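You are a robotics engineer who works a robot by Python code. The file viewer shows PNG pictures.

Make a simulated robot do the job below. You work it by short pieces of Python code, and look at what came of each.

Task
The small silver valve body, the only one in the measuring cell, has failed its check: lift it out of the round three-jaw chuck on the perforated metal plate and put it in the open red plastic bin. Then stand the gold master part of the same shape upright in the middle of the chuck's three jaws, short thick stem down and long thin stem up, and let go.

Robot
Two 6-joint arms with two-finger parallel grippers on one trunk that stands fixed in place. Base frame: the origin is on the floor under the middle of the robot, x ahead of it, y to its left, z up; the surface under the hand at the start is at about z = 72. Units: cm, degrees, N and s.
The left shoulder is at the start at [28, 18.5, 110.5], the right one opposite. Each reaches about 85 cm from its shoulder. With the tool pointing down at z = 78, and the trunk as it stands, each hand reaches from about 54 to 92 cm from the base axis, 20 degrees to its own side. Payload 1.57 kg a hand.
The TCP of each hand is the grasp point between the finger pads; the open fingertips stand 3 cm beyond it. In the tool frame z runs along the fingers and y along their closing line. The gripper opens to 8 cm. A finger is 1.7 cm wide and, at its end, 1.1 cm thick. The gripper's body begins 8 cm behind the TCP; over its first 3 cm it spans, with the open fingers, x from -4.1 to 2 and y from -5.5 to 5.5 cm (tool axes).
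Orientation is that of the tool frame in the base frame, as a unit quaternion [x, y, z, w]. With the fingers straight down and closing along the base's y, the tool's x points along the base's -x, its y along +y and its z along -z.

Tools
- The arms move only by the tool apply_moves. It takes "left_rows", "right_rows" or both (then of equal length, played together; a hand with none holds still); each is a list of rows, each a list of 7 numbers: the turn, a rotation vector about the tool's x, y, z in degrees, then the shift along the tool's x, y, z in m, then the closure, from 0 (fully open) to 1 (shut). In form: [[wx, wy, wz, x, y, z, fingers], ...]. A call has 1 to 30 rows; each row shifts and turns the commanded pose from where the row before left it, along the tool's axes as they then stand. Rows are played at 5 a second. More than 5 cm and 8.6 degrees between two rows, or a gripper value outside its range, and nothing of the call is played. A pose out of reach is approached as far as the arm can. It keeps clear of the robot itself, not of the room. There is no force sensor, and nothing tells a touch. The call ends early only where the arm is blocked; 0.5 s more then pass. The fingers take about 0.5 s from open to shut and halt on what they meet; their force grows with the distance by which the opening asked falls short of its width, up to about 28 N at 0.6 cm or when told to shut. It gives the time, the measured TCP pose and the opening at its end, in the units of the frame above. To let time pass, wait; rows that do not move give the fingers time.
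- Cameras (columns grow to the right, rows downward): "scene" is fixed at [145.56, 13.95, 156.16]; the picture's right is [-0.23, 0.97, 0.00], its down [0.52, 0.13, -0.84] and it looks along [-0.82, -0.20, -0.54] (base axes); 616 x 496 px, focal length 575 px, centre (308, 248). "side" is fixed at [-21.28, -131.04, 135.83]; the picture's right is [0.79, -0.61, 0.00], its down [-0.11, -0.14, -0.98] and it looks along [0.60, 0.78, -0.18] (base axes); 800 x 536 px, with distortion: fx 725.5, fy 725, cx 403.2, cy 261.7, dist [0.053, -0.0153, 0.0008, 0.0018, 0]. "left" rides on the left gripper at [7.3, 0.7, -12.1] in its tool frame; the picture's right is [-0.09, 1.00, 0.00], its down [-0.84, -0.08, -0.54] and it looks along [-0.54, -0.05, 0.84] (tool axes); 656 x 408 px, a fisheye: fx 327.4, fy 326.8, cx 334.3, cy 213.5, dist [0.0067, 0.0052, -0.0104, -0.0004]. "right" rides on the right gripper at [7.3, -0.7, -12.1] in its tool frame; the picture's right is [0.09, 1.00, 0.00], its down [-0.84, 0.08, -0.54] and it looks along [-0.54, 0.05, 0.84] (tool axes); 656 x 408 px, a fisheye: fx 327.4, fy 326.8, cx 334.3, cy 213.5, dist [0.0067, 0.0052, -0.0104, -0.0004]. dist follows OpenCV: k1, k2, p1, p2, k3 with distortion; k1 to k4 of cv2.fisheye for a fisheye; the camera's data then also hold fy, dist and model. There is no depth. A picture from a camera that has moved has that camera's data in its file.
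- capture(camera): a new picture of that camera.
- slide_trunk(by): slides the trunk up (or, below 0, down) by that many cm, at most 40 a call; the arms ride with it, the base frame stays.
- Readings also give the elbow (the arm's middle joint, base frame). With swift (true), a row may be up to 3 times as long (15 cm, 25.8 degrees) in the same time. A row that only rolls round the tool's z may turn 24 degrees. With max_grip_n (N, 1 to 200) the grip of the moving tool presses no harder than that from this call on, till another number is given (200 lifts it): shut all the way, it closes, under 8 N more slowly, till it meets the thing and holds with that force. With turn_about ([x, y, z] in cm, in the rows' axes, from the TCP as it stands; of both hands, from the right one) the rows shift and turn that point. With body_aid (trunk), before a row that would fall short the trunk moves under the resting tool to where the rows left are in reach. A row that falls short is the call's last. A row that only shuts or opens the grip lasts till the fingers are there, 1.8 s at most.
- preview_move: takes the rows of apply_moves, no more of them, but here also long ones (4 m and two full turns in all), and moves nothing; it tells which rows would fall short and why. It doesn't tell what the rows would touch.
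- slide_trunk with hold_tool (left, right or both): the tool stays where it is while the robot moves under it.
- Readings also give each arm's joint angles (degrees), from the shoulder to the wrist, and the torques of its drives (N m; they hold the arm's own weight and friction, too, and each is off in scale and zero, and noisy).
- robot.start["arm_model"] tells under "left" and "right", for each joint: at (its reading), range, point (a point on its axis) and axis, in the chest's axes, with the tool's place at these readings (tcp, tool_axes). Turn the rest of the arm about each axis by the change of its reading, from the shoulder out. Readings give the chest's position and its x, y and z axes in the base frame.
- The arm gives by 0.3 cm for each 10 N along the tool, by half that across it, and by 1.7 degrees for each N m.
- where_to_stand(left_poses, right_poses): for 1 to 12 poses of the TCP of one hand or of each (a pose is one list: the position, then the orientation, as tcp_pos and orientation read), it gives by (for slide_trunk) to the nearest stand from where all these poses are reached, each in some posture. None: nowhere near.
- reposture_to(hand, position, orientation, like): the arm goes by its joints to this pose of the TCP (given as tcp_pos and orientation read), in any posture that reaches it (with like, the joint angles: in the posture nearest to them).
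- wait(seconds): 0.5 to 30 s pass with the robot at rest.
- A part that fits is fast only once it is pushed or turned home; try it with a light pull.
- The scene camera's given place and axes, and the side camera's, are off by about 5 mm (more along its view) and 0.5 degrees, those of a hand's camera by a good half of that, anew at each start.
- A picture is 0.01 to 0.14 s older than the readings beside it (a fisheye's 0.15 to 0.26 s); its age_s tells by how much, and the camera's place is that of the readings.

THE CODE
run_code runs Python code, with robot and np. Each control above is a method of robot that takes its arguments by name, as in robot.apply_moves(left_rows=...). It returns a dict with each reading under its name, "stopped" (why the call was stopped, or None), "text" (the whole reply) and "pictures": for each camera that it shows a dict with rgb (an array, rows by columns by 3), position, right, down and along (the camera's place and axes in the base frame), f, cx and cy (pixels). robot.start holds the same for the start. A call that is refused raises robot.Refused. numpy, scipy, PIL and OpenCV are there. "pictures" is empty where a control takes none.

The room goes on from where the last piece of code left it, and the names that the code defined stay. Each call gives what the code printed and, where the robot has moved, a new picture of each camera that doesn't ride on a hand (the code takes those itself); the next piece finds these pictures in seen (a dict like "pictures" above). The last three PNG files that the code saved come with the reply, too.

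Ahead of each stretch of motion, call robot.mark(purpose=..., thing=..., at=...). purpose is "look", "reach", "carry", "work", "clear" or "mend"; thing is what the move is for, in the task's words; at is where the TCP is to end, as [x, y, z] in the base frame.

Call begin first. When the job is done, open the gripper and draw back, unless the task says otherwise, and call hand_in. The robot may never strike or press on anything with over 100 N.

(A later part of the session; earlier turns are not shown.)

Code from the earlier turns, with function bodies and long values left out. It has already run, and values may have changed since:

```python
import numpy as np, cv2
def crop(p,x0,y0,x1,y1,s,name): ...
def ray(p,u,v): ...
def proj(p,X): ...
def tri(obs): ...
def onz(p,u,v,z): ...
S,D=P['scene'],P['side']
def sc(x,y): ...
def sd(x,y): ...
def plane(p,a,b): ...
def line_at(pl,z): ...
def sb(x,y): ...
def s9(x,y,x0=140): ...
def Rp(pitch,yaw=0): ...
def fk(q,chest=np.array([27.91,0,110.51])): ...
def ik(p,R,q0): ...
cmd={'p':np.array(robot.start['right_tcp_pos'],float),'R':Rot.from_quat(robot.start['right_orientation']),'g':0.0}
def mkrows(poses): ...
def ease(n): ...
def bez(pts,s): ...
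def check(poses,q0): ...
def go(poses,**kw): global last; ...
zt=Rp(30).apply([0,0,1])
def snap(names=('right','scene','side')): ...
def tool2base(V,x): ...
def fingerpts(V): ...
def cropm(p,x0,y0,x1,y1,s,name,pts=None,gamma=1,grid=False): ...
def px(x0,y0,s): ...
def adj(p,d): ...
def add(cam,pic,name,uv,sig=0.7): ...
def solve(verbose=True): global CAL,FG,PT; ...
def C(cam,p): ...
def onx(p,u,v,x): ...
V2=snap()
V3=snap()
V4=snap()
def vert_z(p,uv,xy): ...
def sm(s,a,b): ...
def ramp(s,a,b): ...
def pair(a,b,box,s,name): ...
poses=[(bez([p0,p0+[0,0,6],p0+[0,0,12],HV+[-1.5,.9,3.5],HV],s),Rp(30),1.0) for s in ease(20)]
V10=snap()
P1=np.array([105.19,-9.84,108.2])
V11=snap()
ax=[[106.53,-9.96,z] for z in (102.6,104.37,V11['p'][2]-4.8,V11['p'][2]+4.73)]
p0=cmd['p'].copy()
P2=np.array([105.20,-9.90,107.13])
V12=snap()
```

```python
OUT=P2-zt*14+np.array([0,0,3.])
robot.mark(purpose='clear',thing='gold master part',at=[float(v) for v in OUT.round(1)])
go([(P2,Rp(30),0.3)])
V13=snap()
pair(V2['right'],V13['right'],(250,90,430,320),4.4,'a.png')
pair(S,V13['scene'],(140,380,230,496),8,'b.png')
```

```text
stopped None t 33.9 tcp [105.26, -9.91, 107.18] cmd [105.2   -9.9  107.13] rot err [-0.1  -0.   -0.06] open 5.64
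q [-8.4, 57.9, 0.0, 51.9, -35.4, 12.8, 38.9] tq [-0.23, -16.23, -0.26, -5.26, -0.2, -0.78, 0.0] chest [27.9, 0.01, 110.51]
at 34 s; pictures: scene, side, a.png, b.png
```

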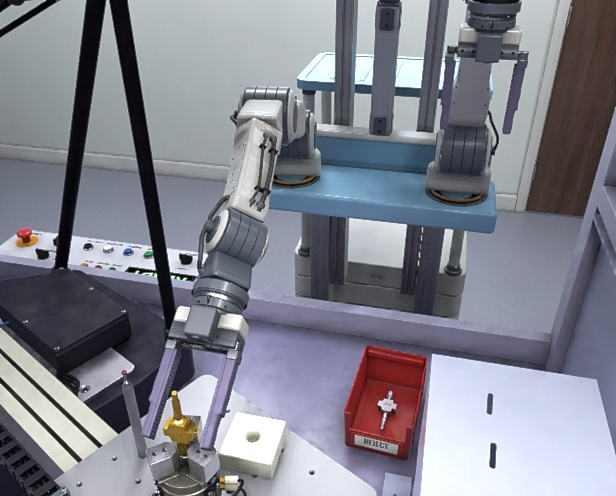

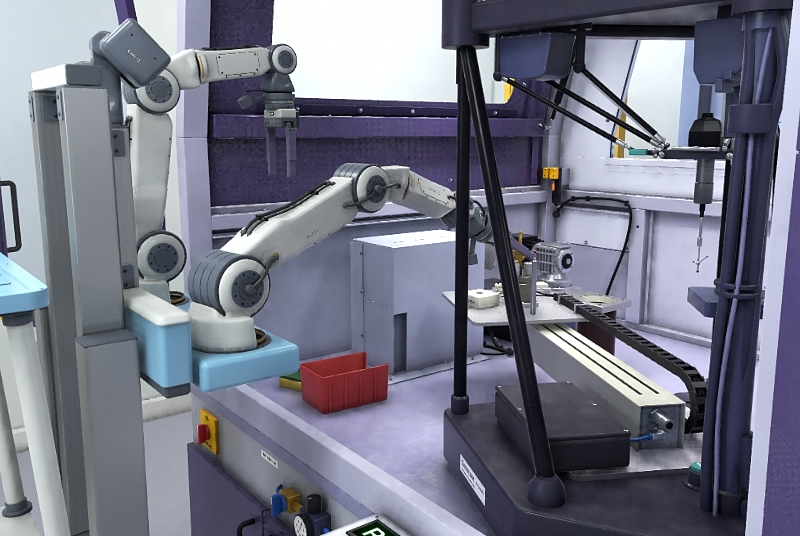

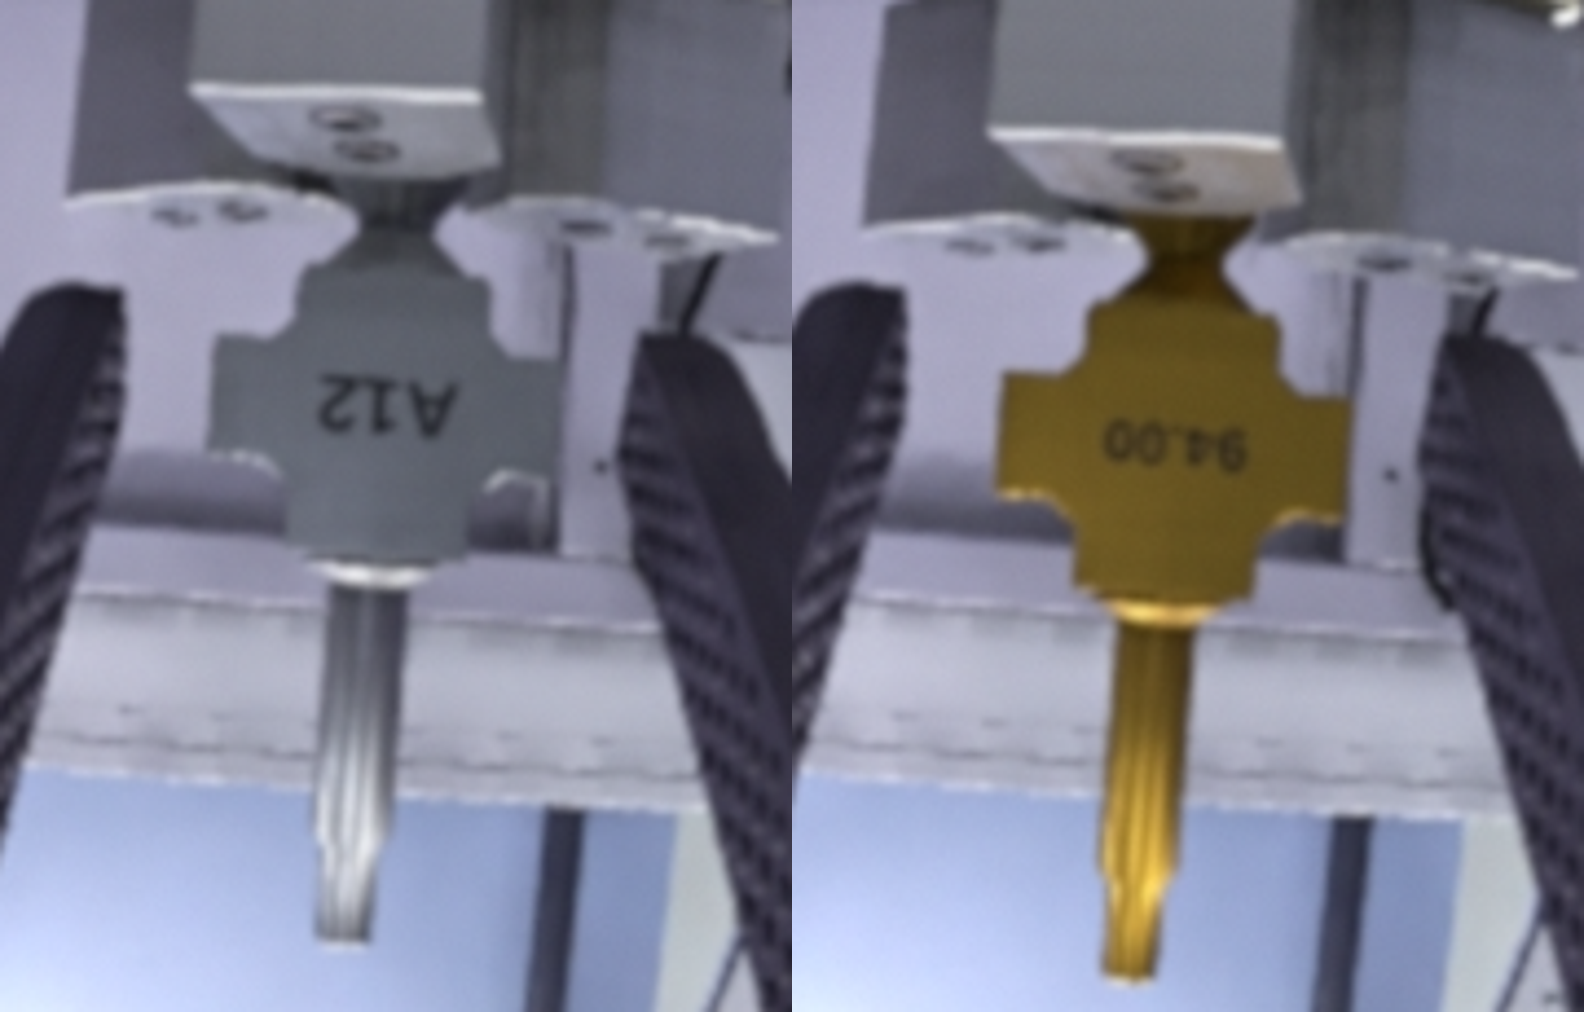

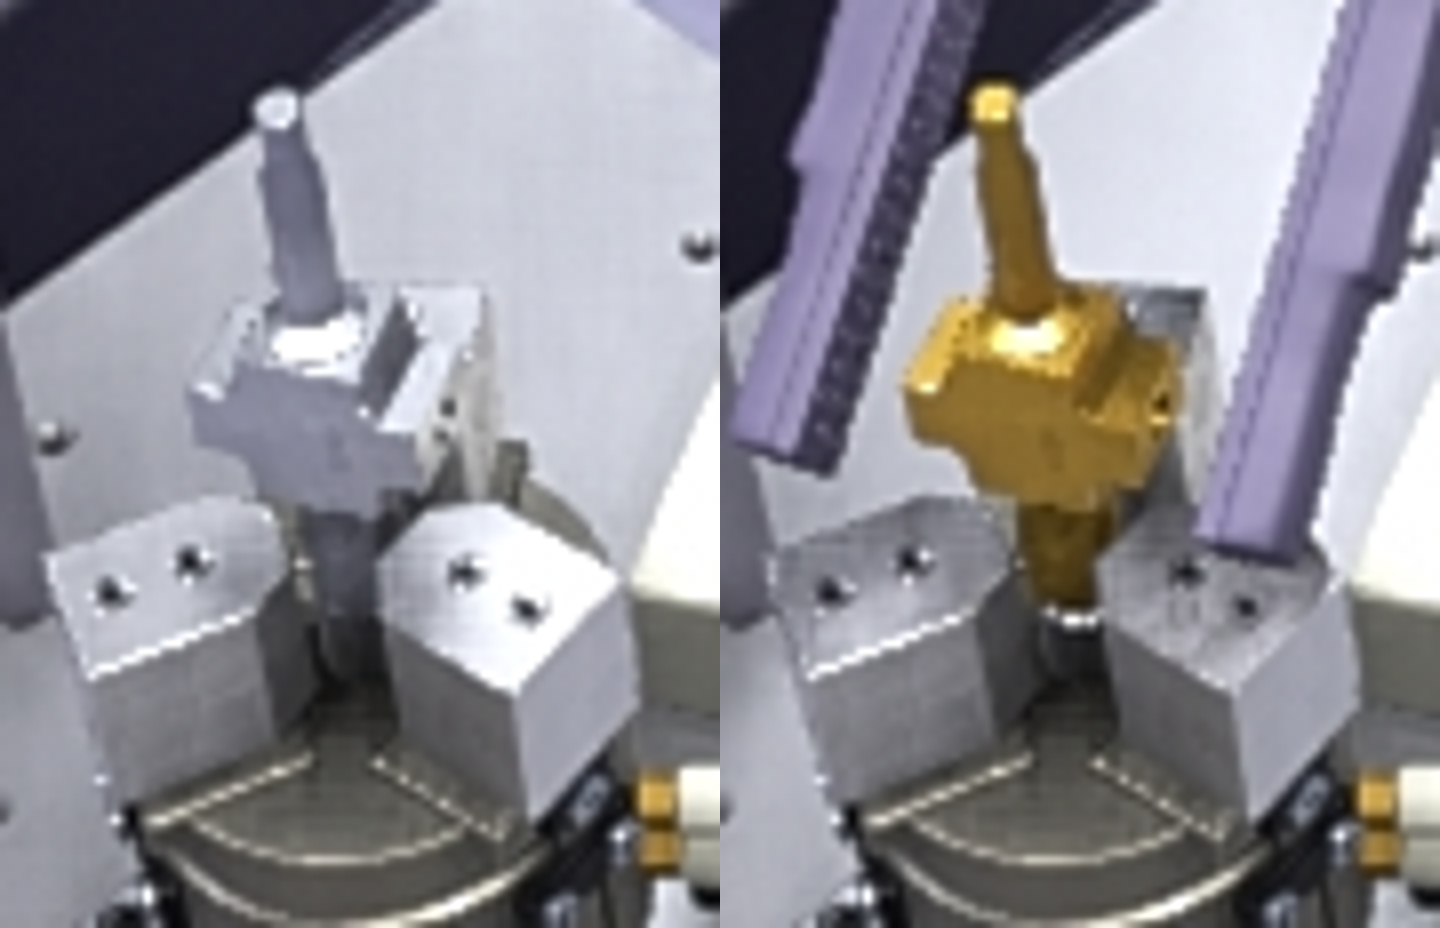

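```python
OUT=P2-zt*17+np.array([0,0,2.])
robot.mark(purpose='clear',thing='gold master part',at=[float(v) for v in OUT.round(1)])
go([(bez([P2,P2-zt*8,OUT],s),Rp(30+14*s),0.3*(1-sm(s,.3,1))) for s in ease(10)])
V14=snap()
pair(S,V14['scene'],(130,360,300,496),4.6,'a.png')
pair(D,V14['side'],(460,220,560,320),8,'b.png')
pair(S,V14['scene'],(330,330,450,470),6,'c.png')
```

```text
stopped None t 36.4 tcp [90.53, -9.97, 117.72] cmd [ 90.48  -9.9  117.63] rot err [-0.11 -0.05 -0.04] open 7.92
q [-10.5, 27.2, 0.0, 79.0, -15.9, 29.2, 21.3] tq [-0.69, -11.63, -0.34, -5.28, -0.27, -0.68, 0.03] chest [27.91, 0.01, 110.51]
at 36 s; pictures: scene, side, a.png, b.png, c.png
```

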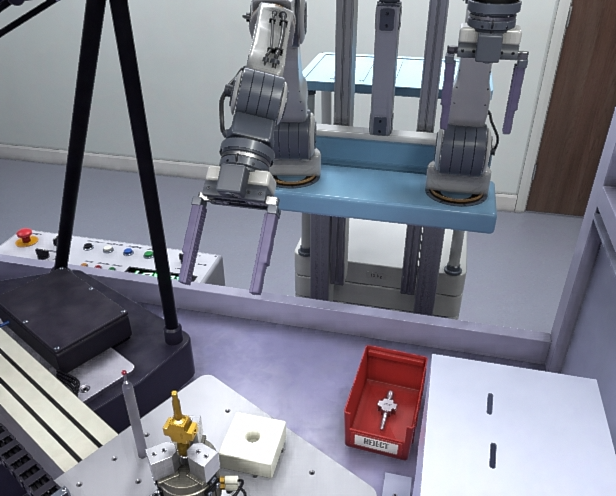

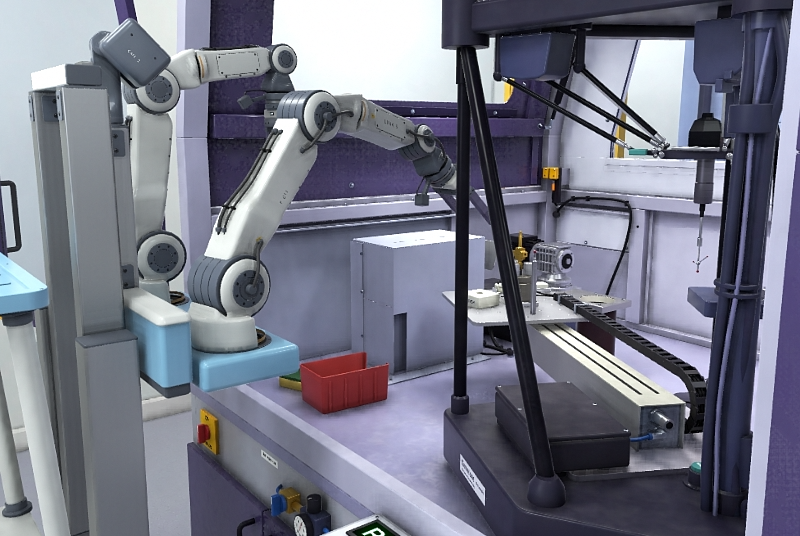

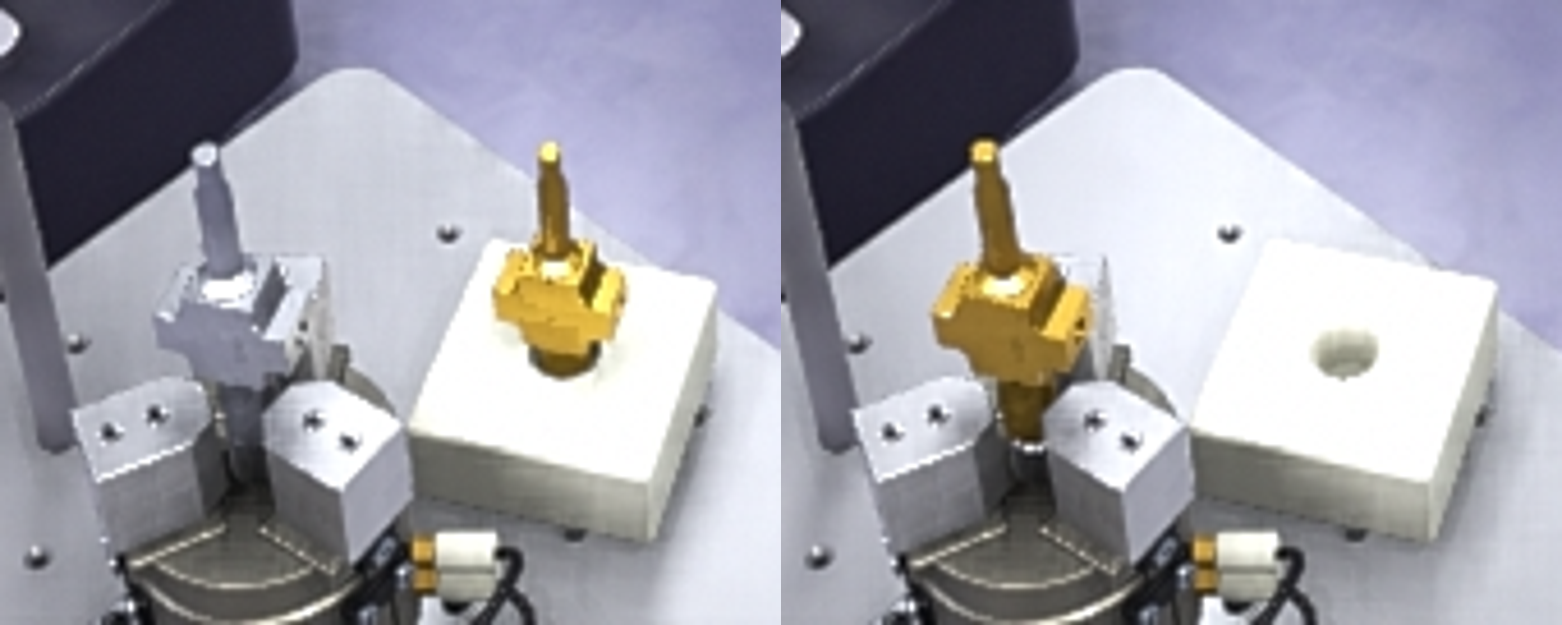

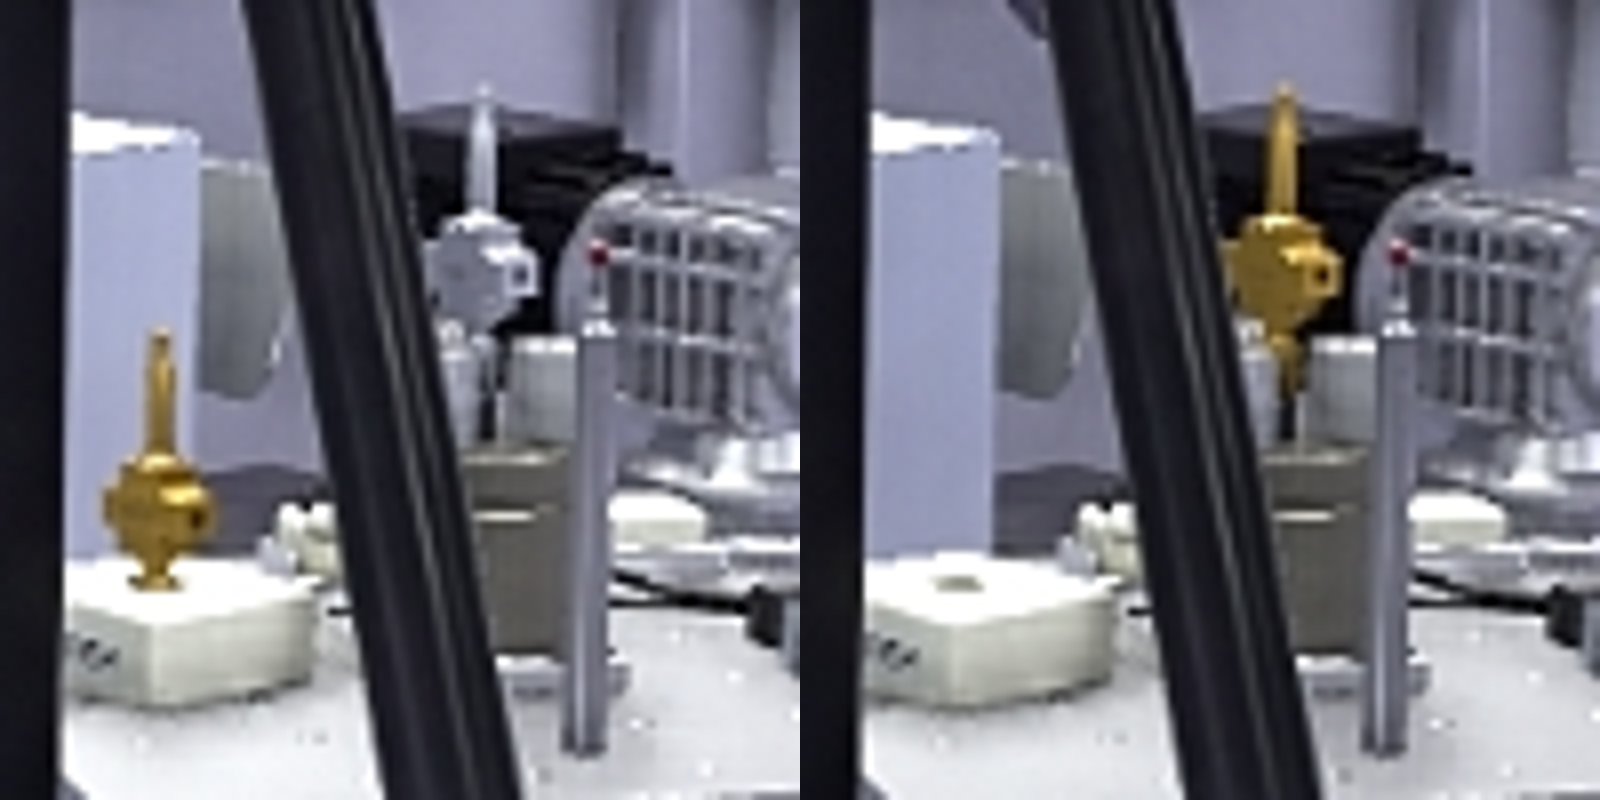

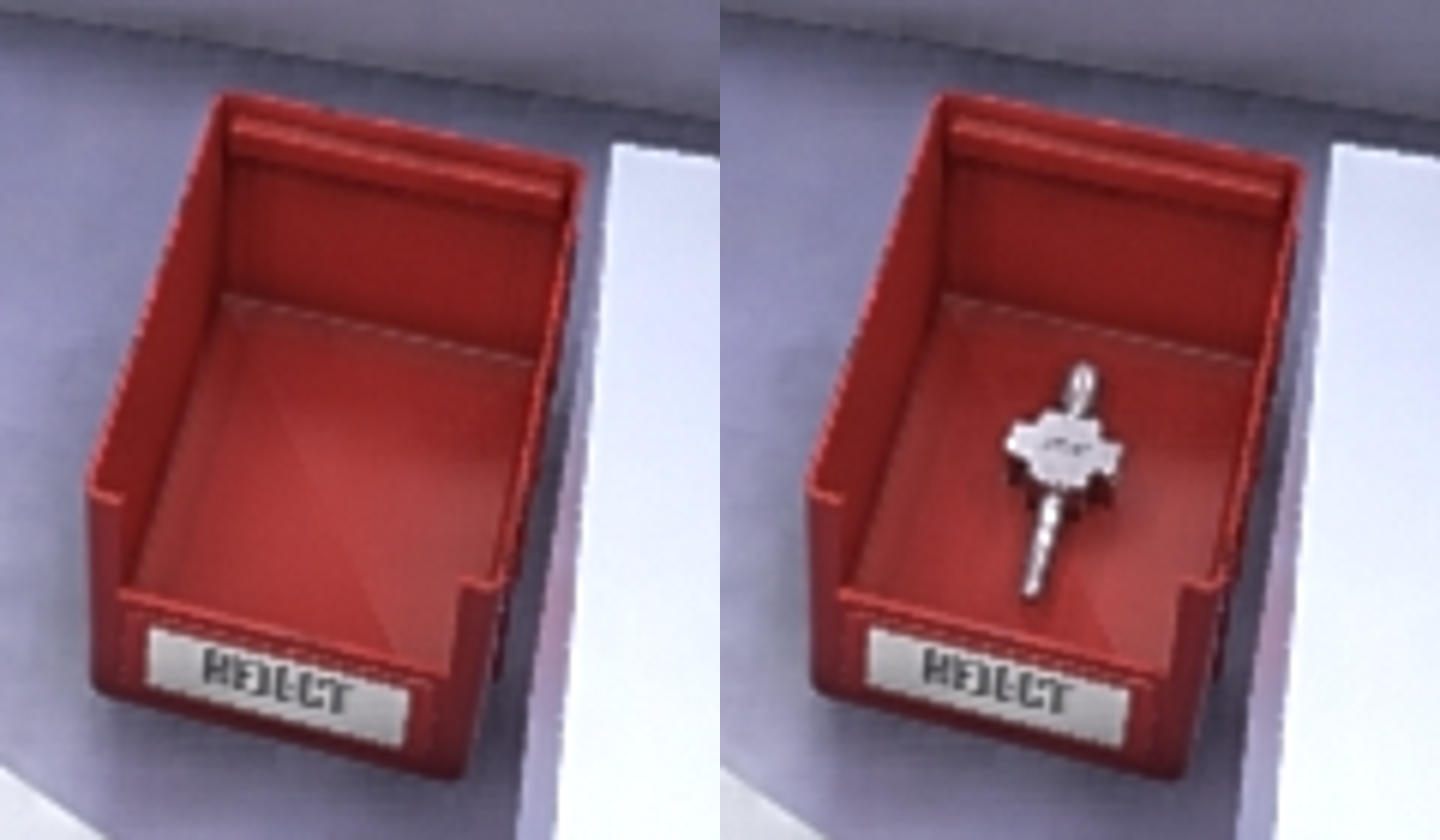

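Request:
hand_in()

```text
Handed in.
```

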